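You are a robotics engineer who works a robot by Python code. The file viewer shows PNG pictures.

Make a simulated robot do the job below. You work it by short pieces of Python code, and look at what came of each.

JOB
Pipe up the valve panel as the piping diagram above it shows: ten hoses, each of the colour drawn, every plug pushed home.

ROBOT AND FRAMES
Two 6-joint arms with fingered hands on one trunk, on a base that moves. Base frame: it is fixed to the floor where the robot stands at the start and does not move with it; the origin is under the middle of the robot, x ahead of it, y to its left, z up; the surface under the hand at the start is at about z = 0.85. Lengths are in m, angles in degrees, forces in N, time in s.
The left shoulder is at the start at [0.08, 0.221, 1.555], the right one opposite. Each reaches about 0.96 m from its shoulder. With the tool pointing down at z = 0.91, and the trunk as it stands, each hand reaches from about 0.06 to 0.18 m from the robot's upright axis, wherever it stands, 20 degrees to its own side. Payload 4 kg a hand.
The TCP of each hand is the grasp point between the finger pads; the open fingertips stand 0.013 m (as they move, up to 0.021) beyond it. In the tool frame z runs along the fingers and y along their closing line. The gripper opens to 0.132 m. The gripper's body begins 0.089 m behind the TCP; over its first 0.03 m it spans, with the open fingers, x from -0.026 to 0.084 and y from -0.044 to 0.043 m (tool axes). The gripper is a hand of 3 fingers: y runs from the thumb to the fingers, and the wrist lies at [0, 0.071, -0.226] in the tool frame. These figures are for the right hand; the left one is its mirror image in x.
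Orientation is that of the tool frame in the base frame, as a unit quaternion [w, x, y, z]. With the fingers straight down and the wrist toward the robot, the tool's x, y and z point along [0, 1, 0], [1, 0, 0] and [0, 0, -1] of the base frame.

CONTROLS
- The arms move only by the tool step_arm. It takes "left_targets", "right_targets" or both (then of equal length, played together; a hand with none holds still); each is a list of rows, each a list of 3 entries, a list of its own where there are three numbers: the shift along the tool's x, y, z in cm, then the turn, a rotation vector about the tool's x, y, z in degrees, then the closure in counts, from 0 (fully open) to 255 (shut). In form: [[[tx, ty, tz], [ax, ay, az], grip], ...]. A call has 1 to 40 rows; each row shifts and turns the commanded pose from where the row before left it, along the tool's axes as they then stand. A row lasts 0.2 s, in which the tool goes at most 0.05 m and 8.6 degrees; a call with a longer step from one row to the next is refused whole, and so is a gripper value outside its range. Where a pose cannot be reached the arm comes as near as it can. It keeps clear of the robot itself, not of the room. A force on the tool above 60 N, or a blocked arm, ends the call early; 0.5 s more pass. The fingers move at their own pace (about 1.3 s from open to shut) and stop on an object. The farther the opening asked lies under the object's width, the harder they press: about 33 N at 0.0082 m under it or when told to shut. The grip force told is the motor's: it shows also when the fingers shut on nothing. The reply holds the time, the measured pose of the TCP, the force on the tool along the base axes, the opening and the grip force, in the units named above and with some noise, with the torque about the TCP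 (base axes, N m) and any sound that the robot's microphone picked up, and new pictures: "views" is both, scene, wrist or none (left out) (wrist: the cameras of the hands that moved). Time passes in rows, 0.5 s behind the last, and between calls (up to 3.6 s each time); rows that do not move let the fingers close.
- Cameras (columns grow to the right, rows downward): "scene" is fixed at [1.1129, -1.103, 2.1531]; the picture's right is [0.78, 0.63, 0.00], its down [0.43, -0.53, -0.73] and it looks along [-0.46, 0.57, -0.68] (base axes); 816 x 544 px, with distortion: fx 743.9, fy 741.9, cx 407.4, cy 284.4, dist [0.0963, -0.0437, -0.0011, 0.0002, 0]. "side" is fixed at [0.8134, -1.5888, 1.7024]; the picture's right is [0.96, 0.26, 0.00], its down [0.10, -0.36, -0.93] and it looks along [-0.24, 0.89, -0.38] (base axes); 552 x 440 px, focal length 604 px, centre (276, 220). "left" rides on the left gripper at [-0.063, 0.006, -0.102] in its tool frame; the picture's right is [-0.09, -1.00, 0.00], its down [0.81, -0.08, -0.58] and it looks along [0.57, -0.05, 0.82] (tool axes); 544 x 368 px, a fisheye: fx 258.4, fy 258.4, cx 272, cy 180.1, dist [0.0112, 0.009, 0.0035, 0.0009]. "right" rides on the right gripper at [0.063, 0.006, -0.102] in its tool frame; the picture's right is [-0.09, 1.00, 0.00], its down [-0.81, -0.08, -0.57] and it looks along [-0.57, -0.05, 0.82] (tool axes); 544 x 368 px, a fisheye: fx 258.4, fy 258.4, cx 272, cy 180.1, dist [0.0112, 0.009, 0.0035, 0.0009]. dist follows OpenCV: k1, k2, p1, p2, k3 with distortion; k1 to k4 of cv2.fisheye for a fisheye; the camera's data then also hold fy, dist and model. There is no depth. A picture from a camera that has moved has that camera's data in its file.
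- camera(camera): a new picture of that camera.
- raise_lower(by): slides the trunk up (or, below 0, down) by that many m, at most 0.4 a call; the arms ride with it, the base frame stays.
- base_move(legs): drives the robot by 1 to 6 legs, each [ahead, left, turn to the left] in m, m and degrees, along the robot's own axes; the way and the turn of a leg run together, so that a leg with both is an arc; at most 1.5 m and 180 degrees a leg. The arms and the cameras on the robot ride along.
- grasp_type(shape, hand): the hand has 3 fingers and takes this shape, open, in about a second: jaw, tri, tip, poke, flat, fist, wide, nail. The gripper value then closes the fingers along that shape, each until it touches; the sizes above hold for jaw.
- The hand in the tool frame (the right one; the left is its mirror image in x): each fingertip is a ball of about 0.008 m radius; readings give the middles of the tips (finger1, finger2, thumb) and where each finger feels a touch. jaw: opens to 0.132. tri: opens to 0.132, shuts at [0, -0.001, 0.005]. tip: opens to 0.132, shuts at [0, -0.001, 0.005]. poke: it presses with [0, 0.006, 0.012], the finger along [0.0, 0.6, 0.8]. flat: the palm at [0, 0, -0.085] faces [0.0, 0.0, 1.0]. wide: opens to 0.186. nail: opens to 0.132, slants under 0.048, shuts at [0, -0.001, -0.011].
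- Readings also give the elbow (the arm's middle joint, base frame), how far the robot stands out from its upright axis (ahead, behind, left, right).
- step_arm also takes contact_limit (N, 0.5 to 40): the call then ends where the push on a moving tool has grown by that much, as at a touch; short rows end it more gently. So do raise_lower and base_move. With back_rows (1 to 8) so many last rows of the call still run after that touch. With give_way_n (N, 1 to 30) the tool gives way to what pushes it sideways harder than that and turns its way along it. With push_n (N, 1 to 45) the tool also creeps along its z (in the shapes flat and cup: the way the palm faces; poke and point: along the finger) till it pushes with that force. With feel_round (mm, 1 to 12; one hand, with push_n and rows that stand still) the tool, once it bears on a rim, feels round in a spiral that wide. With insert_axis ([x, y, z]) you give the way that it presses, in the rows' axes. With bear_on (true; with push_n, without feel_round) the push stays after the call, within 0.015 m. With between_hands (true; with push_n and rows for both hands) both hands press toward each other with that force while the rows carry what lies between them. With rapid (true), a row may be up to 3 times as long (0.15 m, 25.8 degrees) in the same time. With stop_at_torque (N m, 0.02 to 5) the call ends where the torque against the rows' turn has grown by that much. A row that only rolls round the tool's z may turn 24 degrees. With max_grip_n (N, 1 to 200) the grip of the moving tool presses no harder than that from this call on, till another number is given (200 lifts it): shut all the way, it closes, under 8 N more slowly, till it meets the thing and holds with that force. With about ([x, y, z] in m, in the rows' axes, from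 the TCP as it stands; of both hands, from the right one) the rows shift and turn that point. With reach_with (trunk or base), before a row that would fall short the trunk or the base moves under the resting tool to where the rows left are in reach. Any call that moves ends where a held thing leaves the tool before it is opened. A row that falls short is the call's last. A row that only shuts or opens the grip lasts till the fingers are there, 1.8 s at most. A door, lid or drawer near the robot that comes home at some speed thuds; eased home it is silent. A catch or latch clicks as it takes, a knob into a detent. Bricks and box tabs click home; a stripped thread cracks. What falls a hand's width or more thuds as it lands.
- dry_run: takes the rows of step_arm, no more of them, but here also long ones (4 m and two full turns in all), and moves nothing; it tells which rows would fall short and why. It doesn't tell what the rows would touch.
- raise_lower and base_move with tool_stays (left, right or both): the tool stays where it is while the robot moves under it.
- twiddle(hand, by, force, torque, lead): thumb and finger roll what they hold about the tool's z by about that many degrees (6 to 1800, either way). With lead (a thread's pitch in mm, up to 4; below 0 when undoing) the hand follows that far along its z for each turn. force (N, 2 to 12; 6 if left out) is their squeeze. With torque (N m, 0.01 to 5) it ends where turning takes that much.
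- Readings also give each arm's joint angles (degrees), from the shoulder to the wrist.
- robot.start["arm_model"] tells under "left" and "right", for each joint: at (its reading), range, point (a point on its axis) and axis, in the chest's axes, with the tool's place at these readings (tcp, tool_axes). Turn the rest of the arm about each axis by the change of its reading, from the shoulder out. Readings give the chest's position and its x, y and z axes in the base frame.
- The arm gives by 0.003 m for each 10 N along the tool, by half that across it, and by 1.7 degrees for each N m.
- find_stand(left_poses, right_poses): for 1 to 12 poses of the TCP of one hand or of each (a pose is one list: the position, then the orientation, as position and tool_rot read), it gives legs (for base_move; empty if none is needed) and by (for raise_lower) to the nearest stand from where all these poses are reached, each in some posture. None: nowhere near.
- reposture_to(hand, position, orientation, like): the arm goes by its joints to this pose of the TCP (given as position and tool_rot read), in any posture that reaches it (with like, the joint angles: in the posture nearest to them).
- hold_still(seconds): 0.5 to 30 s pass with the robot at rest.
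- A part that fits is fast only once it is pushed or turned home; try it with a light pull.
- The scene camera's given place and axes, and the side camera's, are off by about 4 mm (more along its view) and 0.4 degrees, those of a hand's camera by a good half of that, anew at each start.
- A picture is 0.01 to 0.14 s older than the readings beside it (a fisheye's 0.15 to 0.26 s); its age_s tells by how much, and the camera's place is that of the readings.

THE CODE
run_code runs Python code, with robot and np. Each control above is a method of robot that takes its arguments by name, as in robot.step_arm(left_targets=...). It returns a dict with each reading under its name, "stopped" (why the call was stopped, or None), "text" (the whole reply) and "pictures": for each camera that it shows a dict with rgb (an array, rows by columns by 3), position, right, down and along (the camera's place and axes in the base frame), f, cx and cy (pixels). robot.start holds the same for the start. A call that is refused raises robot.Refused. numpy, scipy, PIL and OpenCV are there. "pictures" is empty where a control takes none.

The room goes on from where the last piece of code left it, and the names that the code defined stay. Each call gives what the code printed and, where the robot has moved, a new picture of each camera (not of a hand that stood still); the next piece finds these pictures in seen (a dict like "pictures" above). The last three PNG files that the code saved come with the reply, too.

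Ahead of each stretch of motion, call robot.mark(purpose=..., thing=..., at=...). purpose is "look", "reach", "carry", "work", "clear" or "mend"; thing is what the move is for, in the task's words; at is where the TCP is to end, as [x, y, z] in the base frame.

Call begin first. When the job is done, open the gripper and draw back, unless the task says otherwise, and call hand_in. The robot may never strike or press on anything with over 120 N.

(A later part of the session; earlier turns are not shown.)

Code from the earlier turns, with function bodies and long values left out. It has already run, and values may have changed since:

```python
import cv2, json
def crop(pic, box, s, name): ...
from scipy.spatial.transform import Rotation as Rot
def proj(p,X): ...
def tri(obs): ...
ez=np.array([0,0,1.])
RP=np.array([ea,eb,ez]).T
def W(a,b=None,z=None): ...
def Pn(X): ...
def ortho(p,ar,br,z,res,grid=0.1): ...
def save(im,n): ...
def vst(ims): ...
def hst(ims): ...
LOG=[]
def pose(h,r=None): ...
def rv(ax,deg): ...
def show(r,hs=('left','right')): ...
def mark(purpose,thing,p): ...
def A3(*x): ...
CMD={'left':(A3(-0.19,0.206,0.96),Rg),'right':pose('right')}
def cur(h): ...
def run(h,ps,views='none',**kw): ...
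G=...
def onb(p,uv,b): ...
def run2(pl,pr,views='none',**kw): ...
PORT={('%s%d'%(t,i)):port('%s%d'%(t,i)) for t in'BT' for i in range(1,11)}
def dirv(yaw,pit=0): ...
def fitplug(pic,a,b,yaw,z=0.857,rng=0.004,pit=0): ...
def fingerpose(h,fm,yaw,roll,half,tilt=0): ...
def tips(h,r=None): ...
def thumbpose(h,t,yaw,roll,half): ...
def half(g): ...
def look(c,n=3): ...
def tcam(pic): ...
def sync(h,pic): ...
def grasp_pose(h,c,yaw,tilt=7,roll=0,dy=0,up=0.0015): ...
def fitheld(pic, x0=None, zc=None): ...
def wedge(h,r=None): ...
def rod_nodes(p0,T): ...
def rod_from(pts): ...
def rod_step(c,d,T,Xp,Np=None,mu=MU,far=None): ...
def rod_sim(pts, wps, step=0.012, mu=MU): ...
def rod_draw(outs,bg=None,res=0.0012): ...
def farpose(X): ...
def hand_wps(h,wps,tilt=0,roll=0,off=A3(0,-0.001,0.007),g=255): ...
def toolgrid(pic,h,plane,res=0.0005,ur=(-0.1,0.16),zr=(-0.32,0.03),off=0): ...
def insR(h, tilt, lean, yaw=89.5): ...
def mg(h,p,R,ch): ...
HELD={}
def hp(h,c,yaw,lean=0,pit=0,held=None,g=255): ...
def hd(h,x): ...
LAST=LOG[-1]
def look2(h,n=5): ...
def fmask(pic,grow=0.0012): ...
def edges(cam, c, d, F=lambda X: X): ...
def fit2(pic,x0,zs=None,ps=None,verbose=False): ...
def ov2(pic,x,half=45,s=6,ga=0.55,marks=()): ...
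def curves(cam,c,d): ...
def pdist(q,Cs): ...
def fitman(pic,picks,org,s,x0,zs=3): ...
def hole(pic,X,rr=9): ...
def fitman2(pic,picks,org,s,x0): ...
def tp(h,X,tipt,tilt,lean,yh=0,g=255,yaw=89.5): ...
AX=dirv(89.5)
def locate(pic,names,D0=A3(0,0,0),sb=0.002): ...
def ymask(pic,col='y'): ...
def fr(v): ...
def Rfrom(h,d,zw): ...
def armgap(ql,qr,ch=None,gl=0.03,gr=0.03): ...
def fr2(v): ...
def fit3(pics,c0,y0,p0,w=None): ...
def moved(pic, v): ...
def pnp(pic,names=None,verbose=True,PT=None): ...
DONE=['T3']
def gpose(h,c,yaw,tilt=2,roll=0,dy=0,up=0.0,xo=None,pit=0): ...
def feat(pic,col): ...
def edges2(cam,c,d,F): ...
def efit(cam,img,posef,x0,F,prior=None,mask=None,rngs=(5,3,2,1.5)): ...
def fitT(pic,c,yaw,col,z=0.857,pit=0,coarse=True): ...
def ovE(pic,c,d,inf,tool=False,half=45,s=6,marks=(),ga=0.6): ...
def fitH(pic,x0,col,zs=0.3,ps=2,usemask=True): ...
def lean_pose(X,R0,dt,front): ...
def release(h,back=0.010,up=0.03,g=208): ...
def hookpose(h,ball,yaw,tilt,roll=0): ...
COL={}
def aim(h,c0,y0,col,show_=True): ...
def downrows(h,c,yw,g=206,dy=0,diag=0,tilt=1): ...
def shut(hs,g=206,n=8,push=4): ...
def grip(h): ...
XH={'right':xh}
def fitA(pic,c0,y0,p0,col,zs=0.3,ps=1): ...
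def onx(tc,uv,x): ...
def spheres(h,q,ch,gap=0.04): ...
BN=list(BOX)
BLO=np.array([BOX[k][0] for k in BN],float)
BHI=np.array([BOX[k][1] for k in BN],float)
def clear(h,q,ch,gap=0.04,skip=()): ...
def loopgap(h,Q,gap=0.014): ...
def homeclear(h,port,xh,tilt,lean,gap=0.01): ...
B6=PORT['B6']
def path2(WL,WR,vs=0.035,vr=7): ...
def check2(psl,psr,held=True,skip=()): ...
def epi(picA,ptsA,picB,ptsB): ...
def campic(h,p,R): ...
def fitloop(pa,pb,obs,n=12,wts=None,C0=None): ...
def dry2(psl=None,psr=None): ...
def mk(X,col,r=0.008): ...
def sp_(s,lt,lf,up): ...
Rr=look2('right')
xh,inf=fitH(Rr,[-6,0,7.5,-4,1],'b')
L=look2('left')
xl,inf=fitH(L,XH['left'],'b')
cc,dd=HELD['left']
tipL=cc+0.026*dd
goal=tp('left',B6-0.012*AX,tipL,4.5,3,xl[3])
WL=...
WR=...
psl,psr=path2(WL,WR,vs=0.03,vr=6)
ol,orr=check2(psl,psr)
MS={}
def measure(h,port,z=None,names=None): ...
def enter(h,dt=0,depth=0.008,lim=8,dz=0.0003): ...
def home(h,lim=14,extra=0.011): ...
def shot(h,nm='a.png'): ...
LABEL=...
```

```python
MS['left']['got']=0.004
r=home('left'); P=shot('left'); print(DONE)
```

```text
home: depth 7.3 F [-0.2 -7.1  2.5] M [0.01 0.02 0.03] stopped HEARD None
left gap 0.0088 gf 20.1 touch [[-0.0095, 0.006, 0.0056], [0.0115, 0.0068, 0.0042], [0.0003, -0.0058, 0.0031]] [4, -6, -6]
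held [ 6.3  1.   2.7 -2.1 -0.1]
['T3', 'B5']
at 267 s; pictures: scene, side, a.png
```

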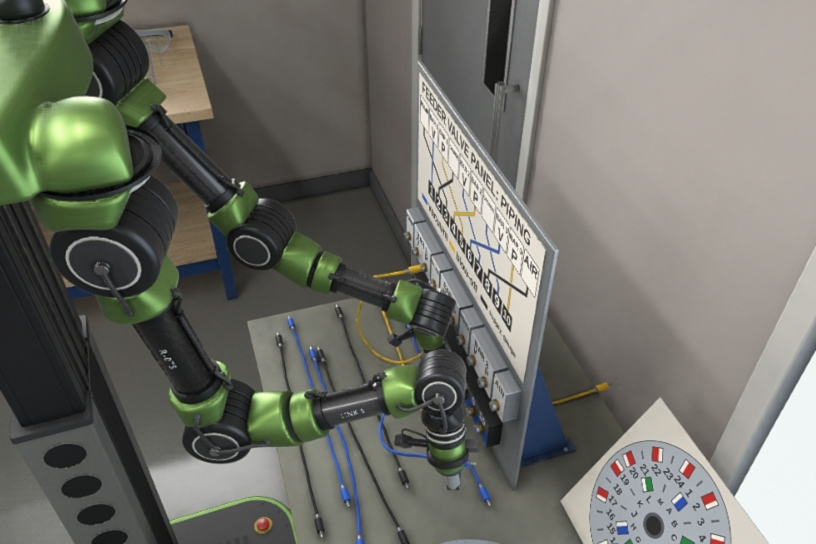

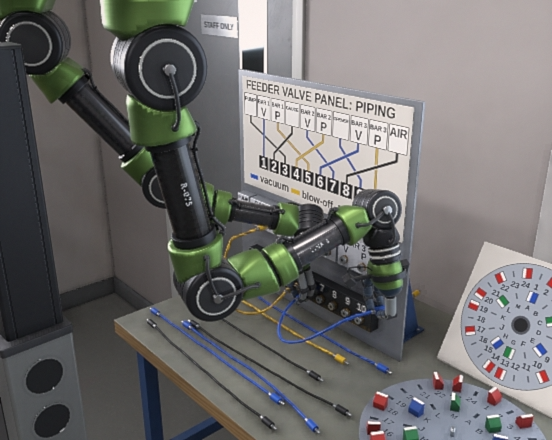

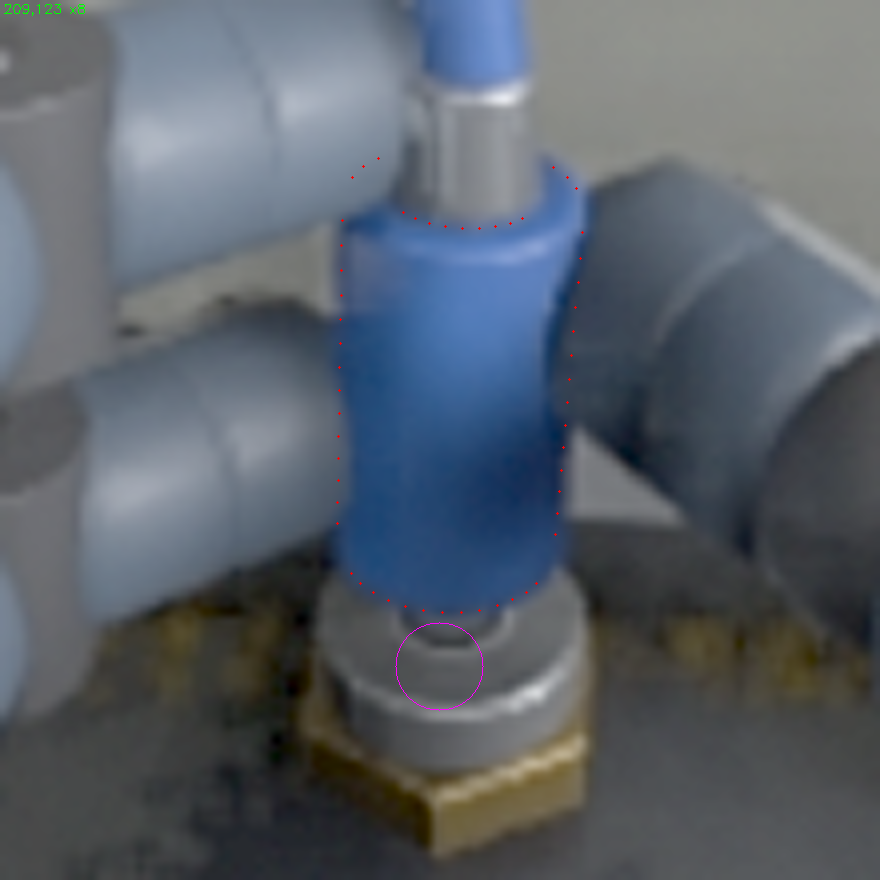

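```python
p0,R0=CMD['left']; R1=rv(A3(1,0,0),-0.7)@R0
ps=[(p0+A3(0,0,0.0015),R1,255),(p0+A3(0,0,0.003),R1,255),(p0+A3(0,0.001,0.003),R1,255)]+[(p0+A3(0,s,0.003),R1,255) for s in(0.003,0.005,0.007)]
r=run('left',ps,contact_limit=12,max_grip_n=16); show(r,['left']); grip('left'); P=shot('left')
```

```text
left p [ 0.0161 -0.0656  0.938 ] F [ -0.084  -10.7612  -1.2   ] M [-0.0805 -0.0043  0.01  ] gap 0.0089 gf 15.6 q [-33.3  32.8  42.4 -34.7 -90.6 -54.9]
t 268.6 chest [-0.0052 -0.6379  1.585 ] {'stopped': None, 'left_touch': [[-0.0098, 0.0061, 0.005], [0.011, 0.0071, 0.0051], [0.0004, -0.0057, 0.0046]], 'right_touch': [[0.0089, 0.0054, 0.0056], [-0.0107, 0.0038, 0.0045], [-0.0011, -0.0082, 0.0039]], "left joints allow a turn about the tool's z of": [100.0, -40.0]}
left gap 0.0089 gf 15.6 touch [[-0.0098, 0.0061, 0.005], [0.011, 0.0071, 0.0051], [0.0004, -0.0057, 0.0046]] [-2, 2, 8]
held [ 5.5  0.8  2.8 -2.8  3.1]
at 269 s; pictures: scene, left, side, a.png
```

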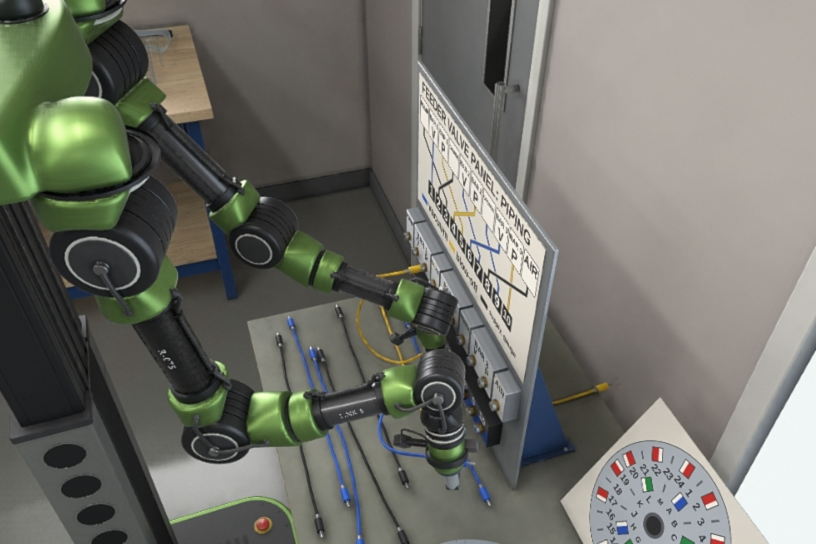

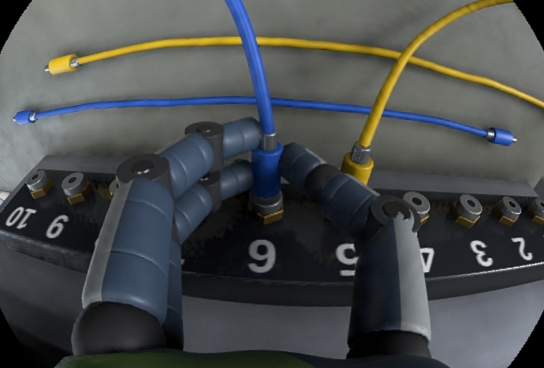

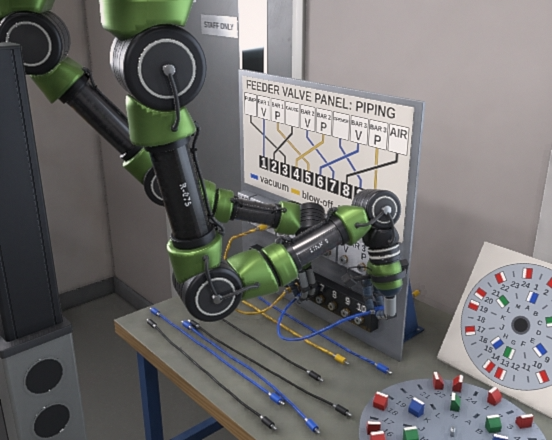

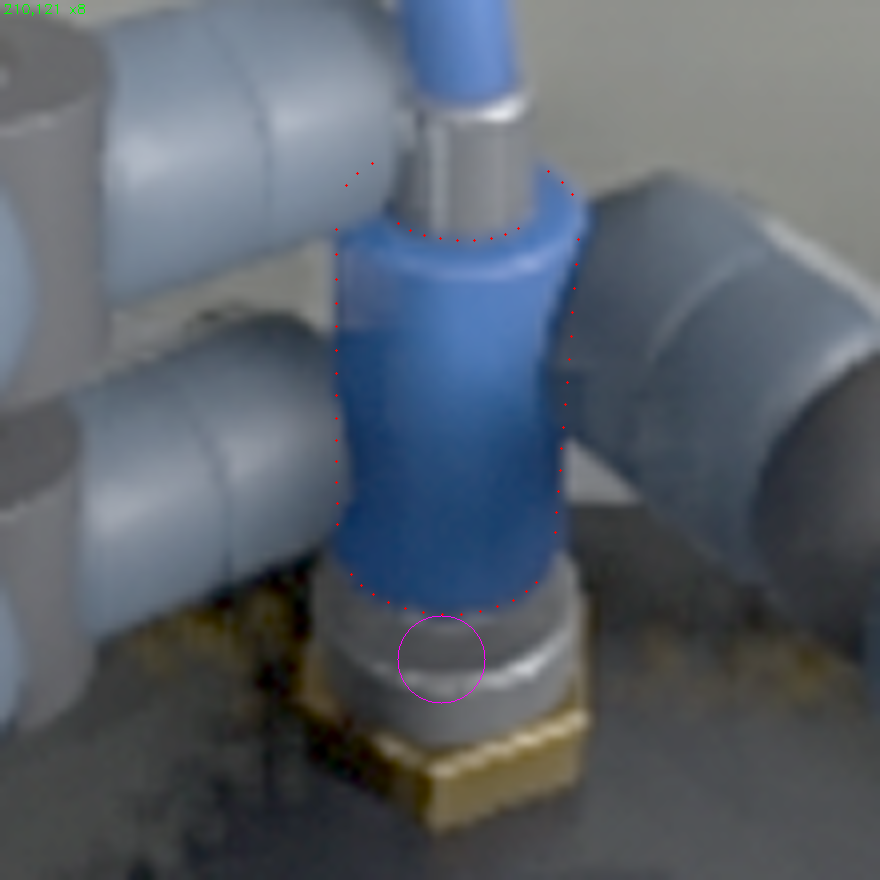

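```python
p0,R0=CMD['left']
ps=[(p0+A3(0,s,min(0.0016,s*0.25)),R0,255) for s in np.arange(0.002,0.0121,0.002)]
r=run('left',ps,contact_limit=12,max_grip_n=18); show(r,['left']); grip('left'); P=shot('left')
```

```text
left p [ 0.0139 -0.0607  0.9379] F [-0.1755 -9.5115  4.9   ] M [-0.0721  0.0011  0.03  ] gap 0.0098 gf 18.0 q [-33.   34.2  39.9 -34.5 -90.1 -55.1]
t 270.6 chest [-0.005  -0.6356  1.5851] {'stopped': "stopped in row 6 (left hand): the force on the tool changed by as much as was asked; the commanded pose now lies on the row's line, as far along as the tool got", 'left_touch': [[-0.0101, 0.0069, 0.005], [0.0114, 0.0076, 0.0033], [0.0002, -0.0059, 0.0024]], "left joints allow a turn about the tool's z of": [100.0, -30.0], 'heard': 'snap, thud', 'stopped in row 6 (left hand)': "the force on the tool changed by as much as was asked; the commanded pose now lies on the row's line, as far along as the tool got"}
left gap 0.0098 gf 18.0 touch [[-0.0101, 0.0069, 0.005], [0.0114, 0.0076, 0.0033], [0.0002, -0.0059, 0.0024]] [-2, -16, -16]
held [ 6.3  1.1  2.7 -2.3  2.4]
at 271 s; pictures: scene, right, side, a.png
```

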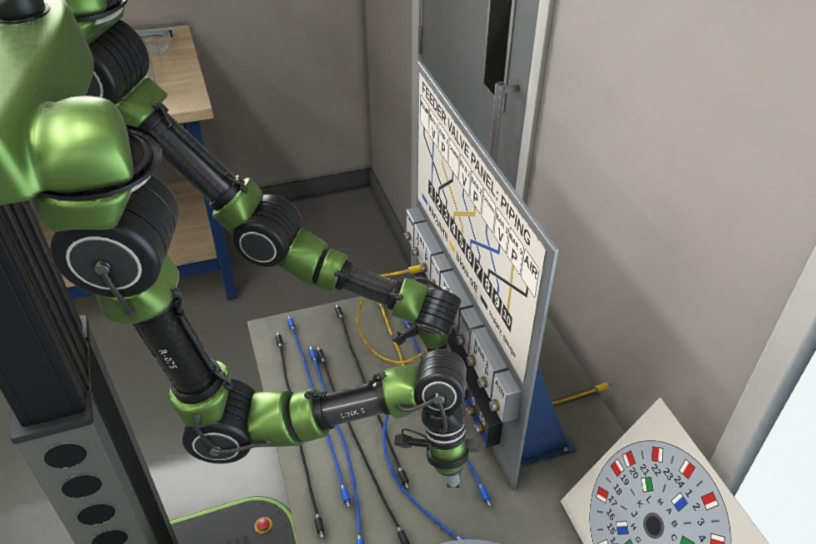

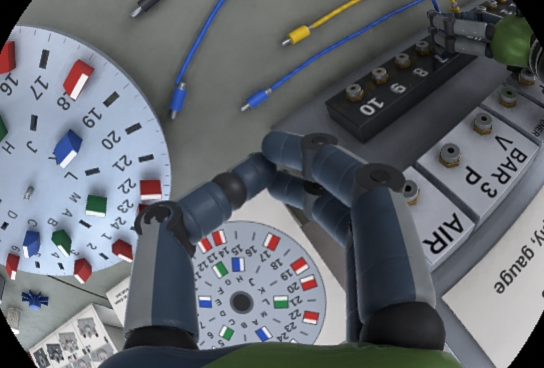

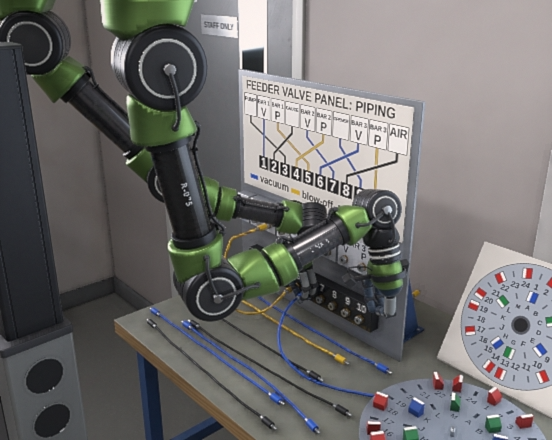

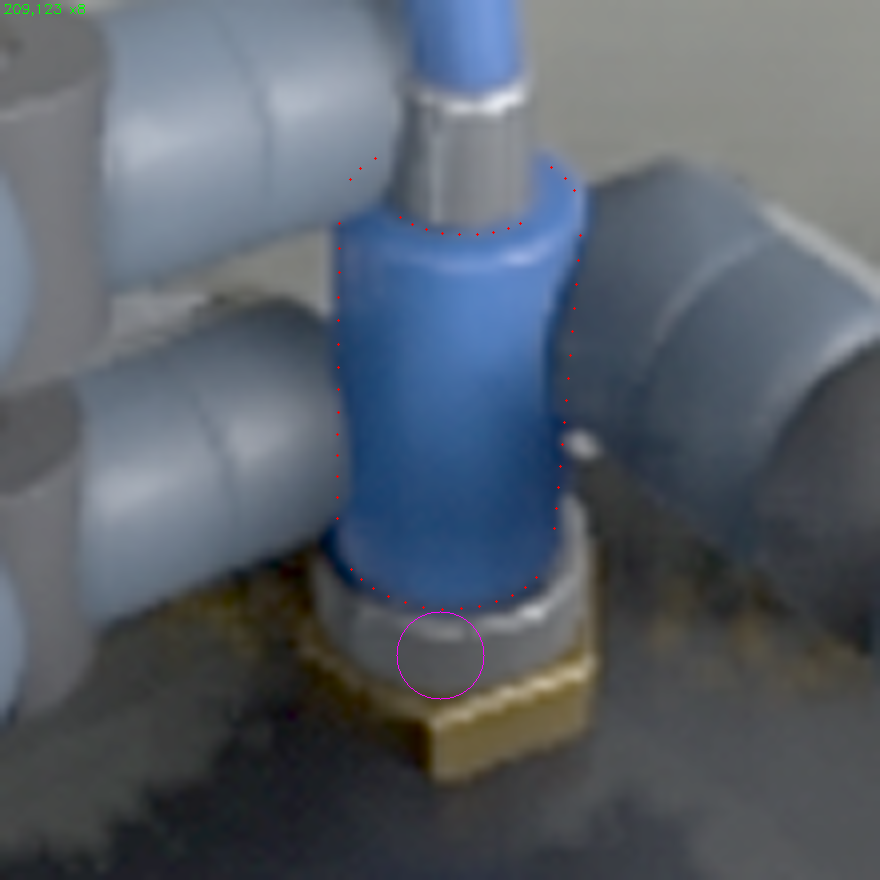

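```python
DONE.append('B6')
for r in LOG:
    if r.get('clock',0)>=231: print(r['clock'],'gap',r['right_finger_gap'],'gf',r['right_grasp_force'],r['right_fingertips'],r.get('right_touch'),r.get('right_contact_force'),(r['stopped'] or '')[:30])
print(LAST['text'])
```

```text
231.5 gap 0.0253 gf 0.1 [[0.0119, 0.0209, 0.0048], [-0.012, 0.021, 0.005], [0.0004, -0.0223, 0.004]] None [-0.3, 0.7, -1.2] 
233.3 gap 0.0107 gf 7.5 [[0.0122, 0.0111, 0.0044], [-0.0126, 0.0121, 0.0047], [-0.0003, -0.0144, 0.0037]] [[0.0082, 0.0063, 0.0049], [-0.0105, 0.0075, 0.0049], [0.0016, -0.0093, 0.006]] [-0.4, 0.1, 2.2] 
234.4 gap 0.0097 gf 5.7 [[0.0115, 0.0123, 0.0045], [-0.0126, 0.0121, 0.0047], [0.0003, -0.0135, 0.004]] [[0.0084, 0.0074, 0.0064], [-0.0104, 0.0062, 0.005], [-0.0017, -0.0067, 0.0054]] [-0.1, -0.4, 0.0] 
237.9 gap 0.0096 gf 5.7 [[0.0115, 0.0123, 0.0045], [-0.0126, 0.0121, 0.0047], [0.0003, -0.0135, 0.004]] [[0.0089, 0.0067, 0.0053], [-0.0106, 0.0062, 0.0057], [-0.0014, -0.0066, 0.0049]] [-0.9, -0.2, -1.1] 
239.6 gap 0.0096 gf 5.4 [[0.0115, 0.0123, 0.0045], [-0.0126, 0.0121, 0.0047], [0.0003, -0.0135, 0.004]] [[0.0087, 0.007, 0.0054], [-0.0099, 0.0062, 0.0055], [-0.001, -0.0067, 0.005]] [0.6, -0.4, 0.9] 
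241.3 gap 0.0096 gf 5.7 [[0.0115, 0.0123, 0.0045], [-0.0126, 0.0121, 0.0047], [0.0003, -0.0135, 0.004]] [[0.0094, 0.0073, 0.0054], [-0.0105, 0.0056, 0.0056], [-0.0013, -0.0073, 0.0051]] [0.0, -0.2, -0.7] 
242.6 gap 0.0096 gf 5.4 [[0.0115, 0.0123, 0.0045], [-0.0126, 0.0121, 0.0047], [0.0003, -0.0135, 0.004]] [[0.0091, 0.0069, 0.0059], [-0.0106, 0.0064, 0.0046], [-0.0012, -0.0063, 0.0052]] [0.5, -1.0, -0.2] 
245.5 gap 0.0096 gf 5.4 [[0.0115, 0.0123, 0.0045], [-0.0126, 0.0121, 0.0047], [0.0003, -0.0135, 0.004]] [[0.0095, 0.007, 0.0053], [-0.0114, 0.006, 0.0042], [-0.0011, -0.0076, 0.0051]] [-0.6, -0.2, 0.5] 
247.7 gap 0.0002 gf 5.6 [[0.0116, 0.0056, 0.0055], [-0.0117, 0.0059, 0.0051], [0.0003, -0.0073, 0.0041]] None [0.4, -0.3, -0.3] stopped in row 9 (right hand):
250.5 gap 0.0153 gf 0.1 [[0.012, 0.0169, 0.0043], [-0.0125, 0.0159, 0.006], [0.0006, -0.0172, 0.0038]] None [-0.2, 0.2, 0.2] 
253.8 gap 0.0197 gf 0.0 [[0.0122, 0.0183, 0.0056], [-0.0114, 0.0174, 0.0047], [-0.0012, -0.0189, 0.0037]] None [0.3, -0.5, 1.4] 
254.7 gap 0.0197 gf 0.0 [[0.0122, 0.0183, 0.0056], [-0.0114, 0.0174, 0.0047], [-0.0012, -0.0189, 0.0037]] None [-0.3, 0.4, 0.2] 
256.2 gap 0.0103 gf 10.5 [[0.0117, 0.01, 0.0057], [-0.0125, 0.0106, 0.0048], [0.0006, -0.0137, 0.0027]] [[0.0095, 0.0046, 0.0049], [-0.0113, 0.0049, 0.0061], [0.0002, -0.0088, 0.0062]] [-1.0, 0.2, 2.4] 
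257.6 gap 0.0093 gf 9.8 [[0.0117, 0.01, 0.0057], [-0.0125, 0.0106, 0.0048], [0.0003, -0.0147, 0.0044]] [[0.0085, 0.0048, 0.0049], [-0.0101, 0.0048, 0.0055], [-0.0008, -0.0072, 0.0037]] [0.5, 0.1, -0.4] 
262.8 gap 0.0092 gf 9.8 [[0.0117, 0.01, 0.0057], [-0.0125, 0.0106, 0.0048], [-0.0001, -0.0146, 0.0038]] [[0.0088, 0.0049, 0.0057], [-0.0108, 0.0051, 0.0051], [-0.0007, -0.0081, 0.0041]] [-0.1, 1.1, -0.1] 
265.2 gap 0.0092 gf 9.5 [[0.0117, 0.01, 0.0057], [-0.0125, 0.0106, 0.0048], [-0.0001, -0.0146, 0.0038]] [[0.0087, 0.0044, 0.006], [-0.0109, 0.0048, 0.0052], [-0.0006, -0.0083, 0.0044]] [0.9, -0.1, -0.7] 
266.9 gap 0.0092 gf 9.9 [[0.0117, 0.01, 0.0057], [-0.0125, 0.0106, 0.0048], [-0.0001, -0.0146, 0.0038]] [[0.0098, 0.0053, 0.0061], [-0.0109, 0.0049, 0.0046], [-0.0007, -0.0083, 0.0046]] [-0.1, -0.2, 0.1] stopped in row 6 (left hand): 
268.6 gap 0.0092 gf 9.5 [[0.0117, 0.01, 0.0057], [-0.0125, 0.0106, 0.0048], [-0.0001, -0.0146, 0.0038]] [[0.0089, 0.0054, 0.0056], [-0.0107, 0.0038, 0.0045], [-0.0011, -0.0082, 0.0039]] [-0.6, 0.3, -0.9] 
270.6 gap 0.0046 gf 10.0 [[0.0117, 0.004, 0.0033], [-0.0118, 0.0034, 0.0039], [0.0004, -0.0059, 0.0005]] None [0.2, -0.4, -0.1] stopped in row 6 (left hand): 
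clock: 270.6
left_position: [0.5078, -0.2506, 0.9379]
left_tool_rot: [0.0, 0.894, 0.446, 0.048]
left_contact_force: [-5.3, -7.9, 4.9]
left_moment: [-0.06, 0.04, 0.03]
left_finger_gap: 0.0098
left_grasp_force: 18.0
left_shape: jaw
left_fingertips: [[-0.0125, 0.0117, 0.0052], [0.0123, 0.0131, 0.0049], [-0.0003, -0.0109, 0.0038]]
left_touch: [[-0.0101, 0.0069, 0.005], [0.0114, 0.0076, 0.0033], [0.0002, -0.0059, 0.0024]]
left_joint angles: [-33.0, 34.2, 0.0, 39.9, -34.5, -90.1, -55.1]
left_elbow: [0.254, -0.4375, 1.299]
right_position: [0.7282, -0.4873, 1.0653]
right_tool_rot: [0.008, -0.285, 0.934, 0.215]
right_contact_force: [0.2, -0.4, -0.1]
right_moment: [0.01, 0.0, -0.01]
right_finger_gap: 0.0046
right_grasp_force: 10.0
right_shape: jaw
right_fingertips: [[0.0117, 0.004, 0.0033], [-0.0118, 0.0034, 0.0039], [0.0004, -0.0059, 0.0005]]
right_joint angles: [18.6, 3.2, 0.0, 107.9, -17.8, -104.5, -87.3]
right_elbow: [0.4531, -0.7383, 1.213]
left joints allow a turn about the tool's z of: [100.0, -30.0]
trunk travel left (down, up): [-0.838, 0.002]
robot x, y, heading: [0.1794, -0.7262, 57.8]
stands out: [0.616, 0.29, 0.318, 0.426]
chest position: [0.1805, -0.7236, 1.5851]
chest axes: [[0.5326, 0.8463, -0.0016], [-0.8463, 0.5326, 0.001], [0.0017, 0.0009, 1.0]]
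heard: snap, thud
stopped in row 6 (left hand): the force on the tool changed by as much as was asked; the commanded pose now lies on the row's line, as far along as the tool got
at 271 s; pictures: none, as the robot has not moved
```

```python
import inspect
print(BN, np.c_[BLO,BHI])
S1=look('scene',5); D1=look('side',5); Rr=look2('right'); L=look2('left')
save(vst([G(ortho(S1,(-0.42,0.55),(-0.45,0.0),0.855,0.0007),0.8),G(ortho(Rr,(-0.42,0.55),(-0.45,0.0),0.855,0.0007),0.7)]),'a.png')
crop(S1,(200,130,680,450),3,'b.png'); save(hst([cv2.resize(G(L['rgb']),None,fx=1.5,fy=1.5),cv2.resize(G(Rr['rgb']),None,fx=1.5,fy=1.5)]),'c.png')
show(LAST)
```

```text
['wall', 'table', 'panel', 'topblk', 'botblk', 'braceL1', 'braceL2', 'braceL3', 'card', 'dial', 'weight', 'bench', 'handle', 'doorframe'] [[-3.      0.32    0.      3.      1.      3.    ]
 [-0.32   -0.42    0.8     1.2     0.28    0.85  ]
 [-0.29   -0.002   0.85    0.3     0.012   1.475 ]
 [-0.28   -0.0325  1.055   0.276   0.      1.137 ]
 [-0.226  -0.0325  0.913   0.216   0.      0.985 ]
 [-0.255   0.      0.85   -0.222   0.165   0.9   ]
 [-0.245   0.      0.85   -0.232   0.11    1.02  ]
 [-0.245   0.      0.85   -0.232   0.06    1.15  ]
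 [ 0.35    0.06    0.85    0.85    0.25    1.2   ]
 [ 0.395  -0.33    0.85    0.8     0.06    0.97  ]
 [ 0.345  -0.4     0.85    0.41   -0.335   0.885 ]
 [-2.     -2.      0.     -1.19   -0.36    1.1   ]
 [-0.53    0.25    0.9    -0.47    0.33    1.32  ]
 [-0.45    0.295   0.     -0.33    0.33    2.1   ]]
left p [ 0.0139 -0.0607  0.9379] F [-0.1755 -9.5115  4.9   ] M [-0.0721  0.0011  0.03  ] gap 0.0098 gf 18.0 q [-33.   34.2  39.9 -34.5 -90.1 -55.1]
right p [ 0.3274 -0.1403  1.0653] F [ 0.3848 -0.2279 -0.1   ] M [ 0.0084  0.0054 -0.01  ] gap 0.0046 gf 10.0 q [  18.6    3.2  107.9  -17.8 -104.5  -87.3]
t 270.6 chest [-0.005  -0.6356  1.5851] {'stopped': "stopped in row 6 (left hand): the force on the tool changed by as much as was asked; the commanded pose now lies on the row's line, as far along as the tool got", 'left_touch': [[-0.0101, 0.0069, 0.005], [0.0114, 0.0076, 0.0033], [0.0002, -0.0059, 0.0024]], "left joints allow a turn about the tool's z of": [100.0, -30.0], 'heard': 'snap, thud', 'stopped in row 6 (left hand)': "the force on the tool changed by as much as was asked; the commanded pose now lies on the row's line, as far along as the tool got"}
at 271 s; pictures: a.png, b.png, c.png
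```

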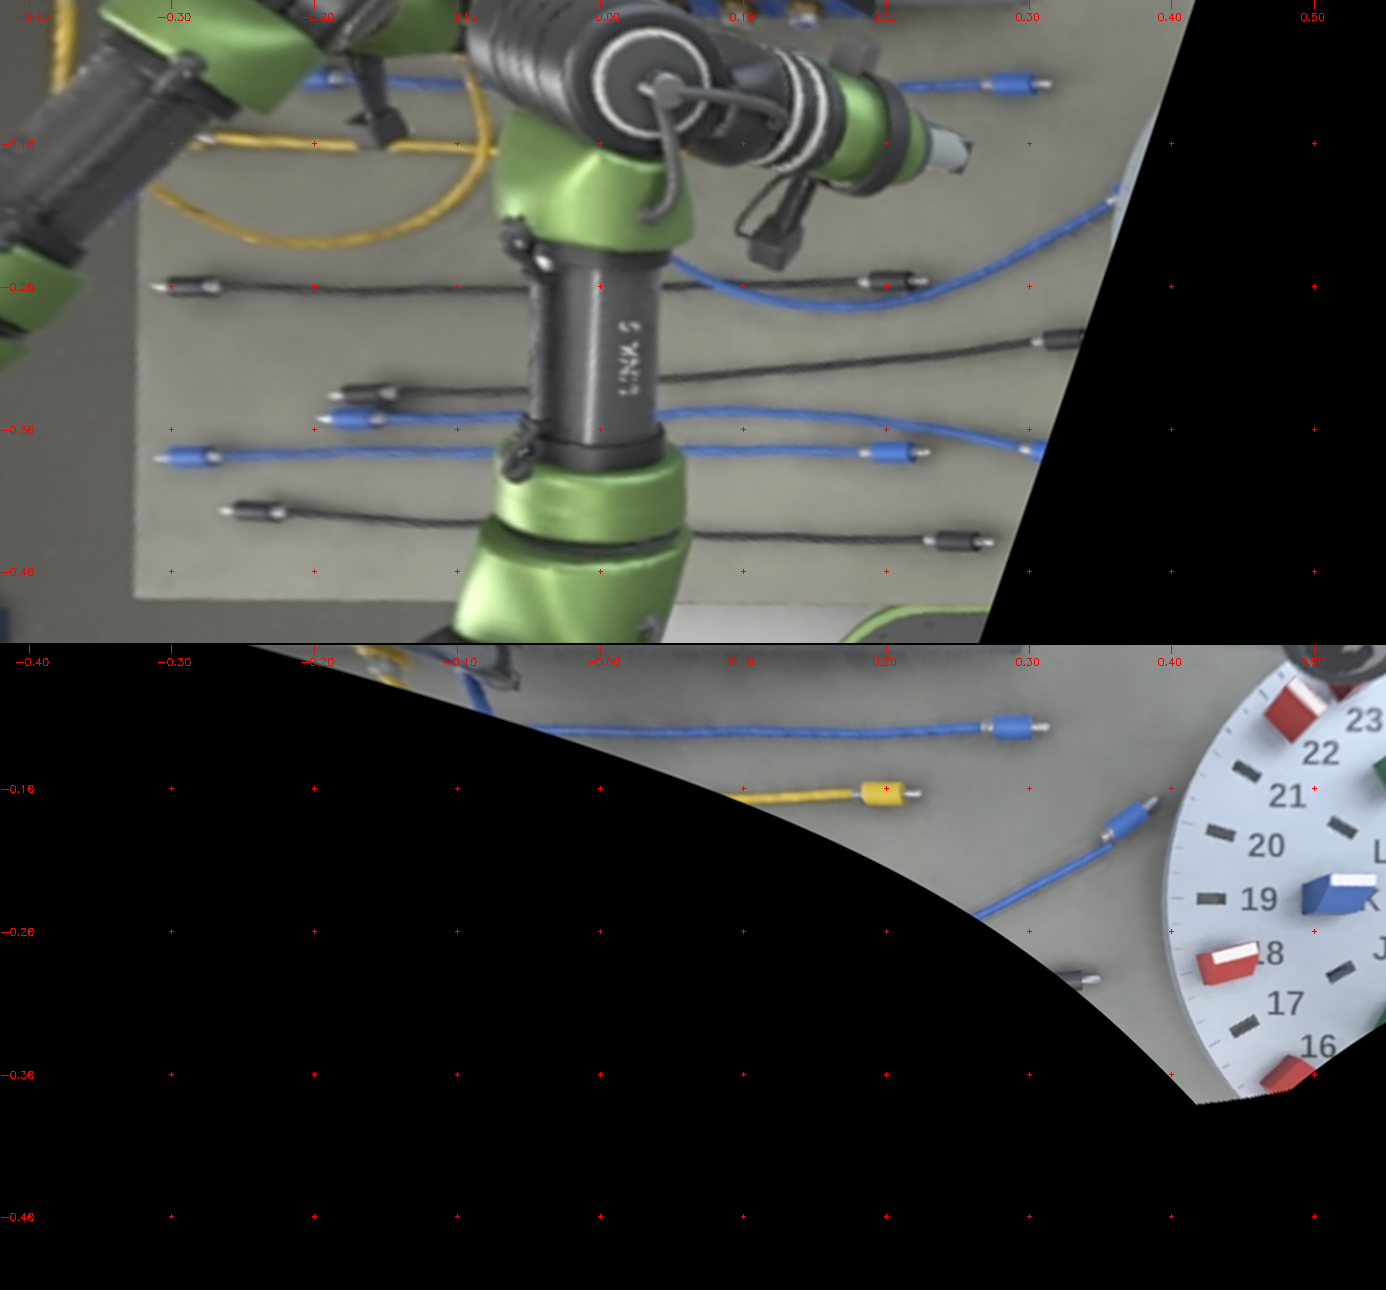

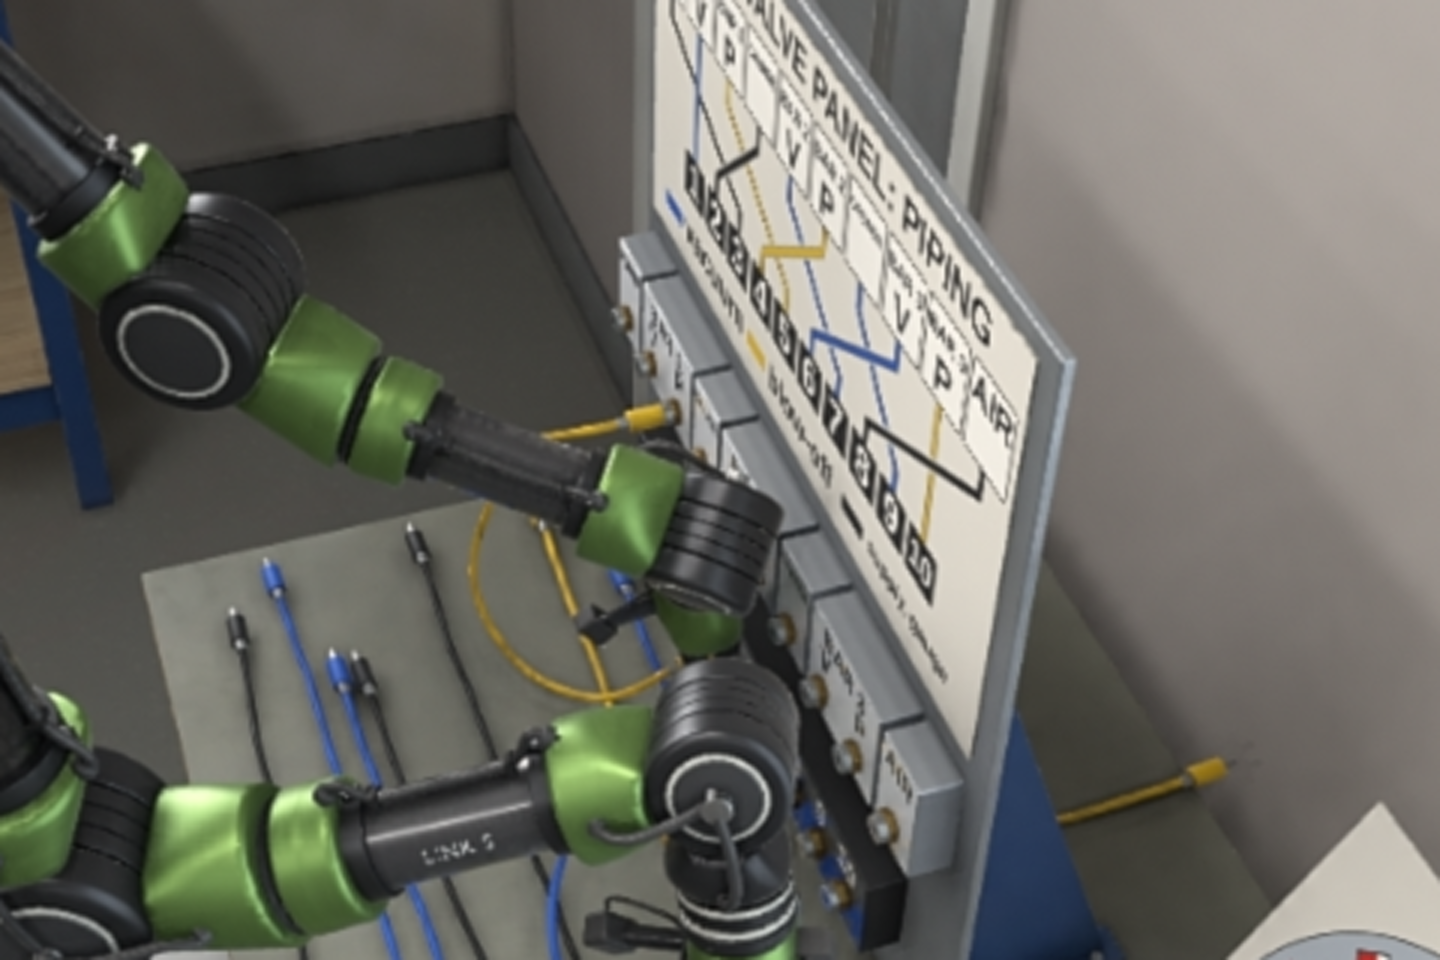

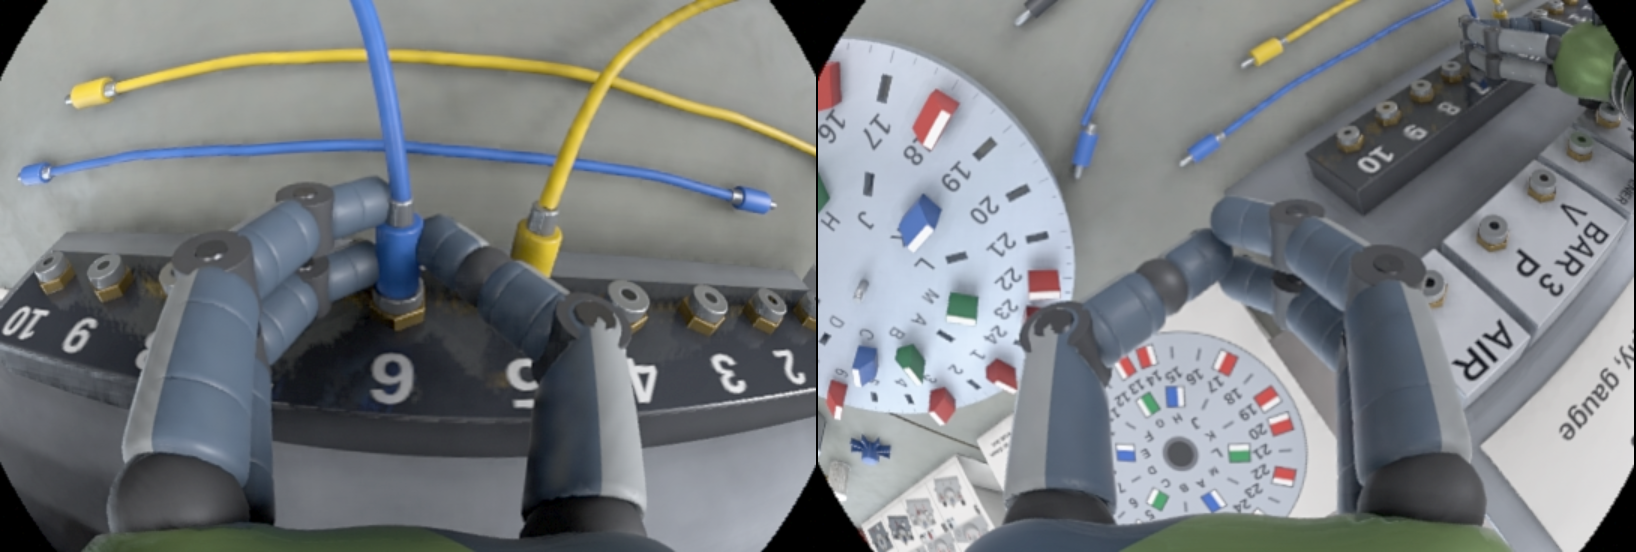

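```python
for i,r_ in enumerate(LOG):
    if r_['clock']<185: continue
    s_='%d t%.1f '%(i,r_['clock'])
    for h in('left','right'):
        if r_.get(h+'_touch') and any(t is not None for t in r_[h+'_touch']):
            T_=np.array(r_[h+'_fingertips'])*1000
            s_+='| %s z%.3f gap%.1f gf%.1f tipz%s w%s '%(h[0],pose(h,r_)[0][2],r_[h+'_finger_gap']*1000,r_[h+'_grasp_force'],np.round(T_[:,2],1),[None if w is None else w[0] for w in wedge(h,r_)])
    print(s_,r_.get('heard') or '')
print(Pn(S1['position']),Pn(Rr['position']),Pn(D1['position']))
save(hst([G(ortho(Rr,(0.25,0.55),(-0.33,0.0),z_,0.0006,0.05),0.7) for z_ in(0.857,)]+[G(ortho(S1,(0.25,0.55),(-0.33,0.0),0.885,0.0006,0.05),0.8),G(ortho(D1,(0.25,0.55),(-0.33,0.0),0.885,0.0006,0.05),0.8)]),'a.png')
crop(D1,(250,180,552,400),4,'b.png')
```

```text
61 t186.2 | l z1.081 gap10.1 gf13.8 tipz[5.  5.5 3. ] w[1, -9, 11]  
62 t188.3 | l z1.078 gap10.2 gf22.4 tipz[5.  5.5 2.5] w[-5, -6, 2]  
63 t190.5 | l z1.076 gap10.0 gf22.5 tipz[5.  4.9 2.5] w[3, -23, 5]  
64 t191.7 | l z1.076 gap10.1 gf30.2 tipz[5.  4.9 2.5] w[5, -31, 5]  
65 t193.9  
66 t195.8 | l z1.078 gap9.6 gf17.9 tipz[5.2 4.8 3.7] w[-12, 7, -6]  
67 t197.8 | l z1.077 gap9.6 gf18.1 tipz[5.2 4.8 3.7] w[-12, -1, -1]  snap
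68 t202.2  
69 t204.2 | r z0.864 gap22.8 gf0.0 tipz[6.8 4.5 4. ] w[81, None, 28]  
70 t205.7 | r z0.865 gap7.9 gf7.8 tipz[6.1 6.1 5.6] w[71, 2, 66]  
71 t206.9 | r z0.885 gap7.8 gf5.4 tipz[6.1 5.3 4.1] w[-3, 5, 11]  
72 t211.9 | r z0.939 gap6.7 gf6.4 tipz[6.1 5.8 4.1] w[-6, 1, 12]  
73 t213.9 | r z0.940 gap7.2 gf16.0 tipz[6.1 5.8 4.2] w[1, 4, 8]  
74 t215.9 | r z0.940 gap7.8 gf18.5 tipz[6.1 4.7 3.7] w[-11, 10, -2]  
75 t218.0 | r z0.941 gap8.5 gf20.0 tipz[6.1 6.1 3. ] w[-7, -5, 8]  snap
76 t220.3  
77 t223.2  
78 t226.4  
79 t230.1  
80 t231.5  
81 t233.3 | r z0.864 gap10.7 gf7.5 tipz[4.4 4.7 3.7] w[6, 2, 24]  
82 t234.4 | r z0.876 gap9.7 gf5.7 tipz[4.5 4.7 4. ] w[21, 3, 12]  
83 t237.9 | r z0.885 gap9.6 gf5.7 tipz[4.5 4.7 4. ] w[8, 10, 7]  
84 t239.6 | r z0.884 gap9.6 gf5.4 tipz[4.5 4.7 4. ] w[10, 8, 8]  
85 t241.3 | r z0.884 gap9.6 gf5.7 tipz[4.5 4.7 4. ] w[10, 8, 10]  
86 t242.6 | l z0.854 gap8.1 gf8.8 tipz[5.2 5.5 3.4] w[-1, -5, 12] | r z0.884 gap9.6 gf5.4 tipz[4.5 4.7 4. ] w[15, -1, 9]  
87 t245.5 | l z0.922 gap8.1 gf8.3 tipz[5.2 5.5 3.4] w[0, -3, 3] | r z0.924 gap9.6 gf5.4 tipz[4.5 4.7 4. ] w[9, -5, 11]  
88 t247.7 | l z0.998 gap8.1 gf9.0 tipz[5.2 5.5 3.4] w[-4, -3, 9]  thud
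89 t250.5 | l z0.997 gap7.8 gf12.0 tipz[5.2 5.5 3.4] w[-2, -7, 8]  
90 t253.8 | l z0.997 gap7.8 gf11.2 tipz[5.2 5.5 3.4] w[4, -10, 9]  
91 t254.7 | l z0.997 gap7.8 gf11.6 tipz[5.2 5.5 3.4] w[4, -7, 1]  
92 t256.2 | l z0.997 gap7.8 gf12.5 tipz[5.2 5.5 3.4] w[-1, -7, 9] | r z0.865 gap10.3 gf10.5 tipz[5.7 4.8 2.7] w[-8, 13, 36]  
93 t257.6 | l z0.997 gap7.8 gf12.3 tipz[5.2 5.5 3.4] w[-5, -5, 0] | r z0.879 gap9.3 gf9.8 tipz[5.7 4.8 4.4] w[-9, 7, -5]  
94 t262.8 | l z0.936 gap7.8 gf12.0 tipz[5.2 5.5 3.4] w[-3, -8, 0] | r z1.066 gap9.2 gf9.8 tipz[5.7 4.8 3.8] w[0, 3, 3]  
95 t265.2 | l z0.937 gap8.8 gf18.2 tipz[5.2 5.5 3.7] w[-8, -15, -6] | r z1.067 gap9.2 gf9.5 tipz[5.7 4.8 3.8] w[3, 4, 5]  
96 t266.9 | l z0.936 gap8.8 gf20.1 tipz[5.2 4.9 3.7] w[4, -6, -6] | r z1.067 gap9.2 gf9.9 tipz[5.7 4.8 3.8] w[5, -2, 7]  
97 t268.6 | l z0.938 gap8.9 gf15.6 tipz[5.2 4.9 3.7] w[-2, 2, 8] | r z1.067 gap9.2 gf9.5 tipz[5.7 4.8 3.8] w[-1, -3, 1]  
98 t270.6 | l z0.938 gap9.8 gf18.0 tipz[5.2 4.9 3.8] w[-2, -16, -16]  snap, thud
[ 0.9852 -0.4487  2.1533] [ 0.325  -0.2301  1.1545] [ 1.0015 -1.0261  1.7007]
at 271 s; pictures: a.png, b.png
```

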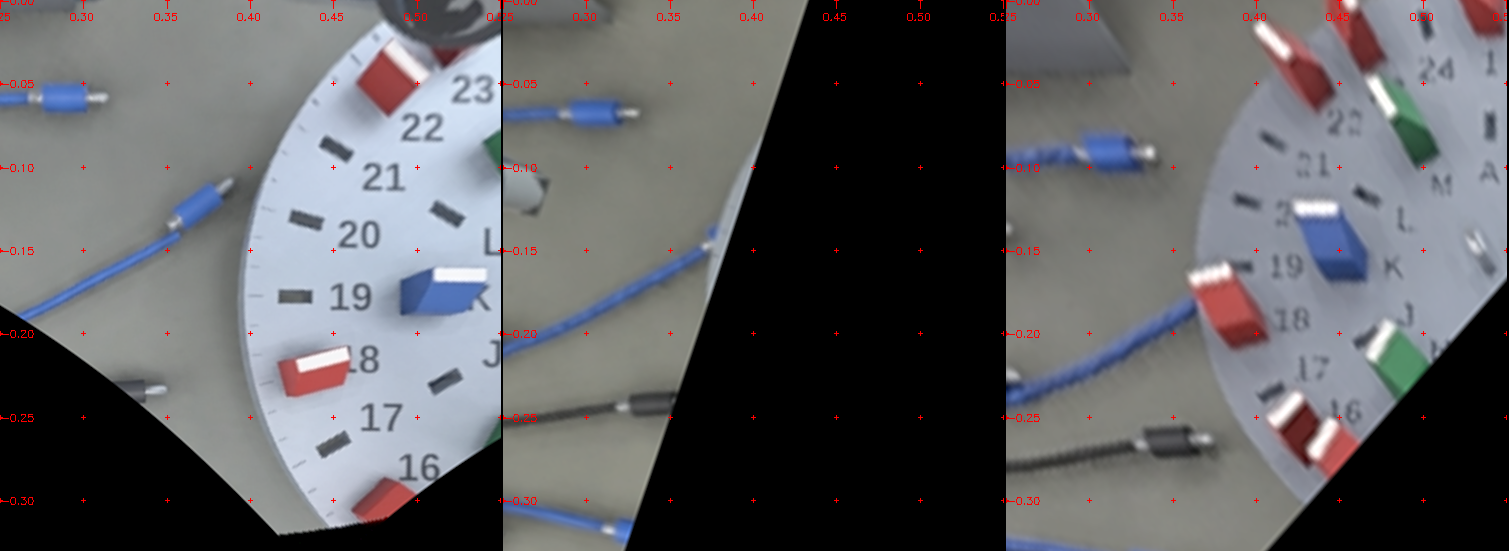

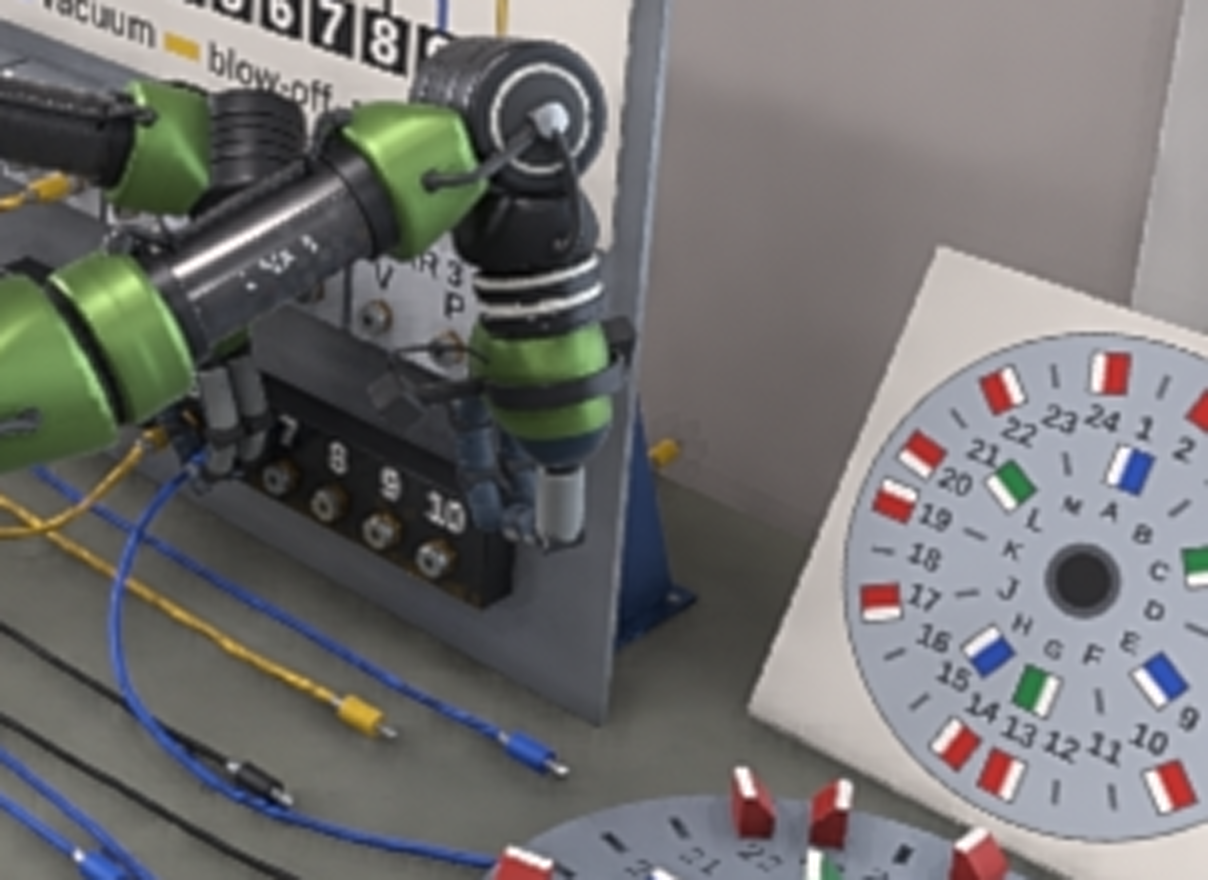

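```python
Rr=look2('right',7)
uv=proj(Rr,W(0.366,-0.126,0.857)); print(uv)
x0,y0=int(uv[0]-45),int(uv[1]-55)
im=cv2.resize(G(Rr['rgb'],0.8)[y0:y0+100,x0:x0+90],None,fx=9,fy=9,interpolation=cv2.INTER_CUBIC); save(im,'a.png')
# dial slots 19, 20, 21 seen from the right hand and the side camera
for nm,(pa,pb) in dict(s19=((295,297),(1235-1006,267)),s20=((305,220),(1247-1006,201)),s21=((336,150),(1273-1006,141))).items():
    Xa=W(0.25+pa[0]*0.0006,-pa[1]*0.0006,0.857); Xb=W(0.25+pb[0]*0.0006,-pb[1]*0.0006,0.885)
    t_=tri([(Rr,proj(Rr,Xa)),(D1,proj(D1,Xb))]); print(nm,t_, Pn(t_[0]) if isinstance(t_,tuple) else Pn(t_))
c,yw,inf=fitT(Rr,A3(0.370,-0.121,0.857),40,'b'); print(c,yw,inf['rms']); save(ovE(Rr,c,dirv(yw),inf,half=45,s=8),'b.png')
```

```text
[177.8434  96.0763]
s19 (array([ 0.7699, -0.5711,  0.9119]), [array([-0. , -0.5]), array([ 0.3, -0.1])]) [ 0.4078 -0.1882  0.9119]
s20 (array([ 0.7958, -0.5417,  0.9108]), [array([0. , 0.3]), array([-0.1,  0. ])]) [ 0.4137 -0.1495  0.9108]
s21 (array([ 0.8273, -0.521 ,  0.9109]), [array([0.1, 0.4]), array([-0.2,  0.1])]) [ 0.4289 -0.115   0.9109]
[ 0.3683 -0.1237  0.857 ] 35.9625566213226 0.2
at 271 s; pictures: a.png, b.png
```

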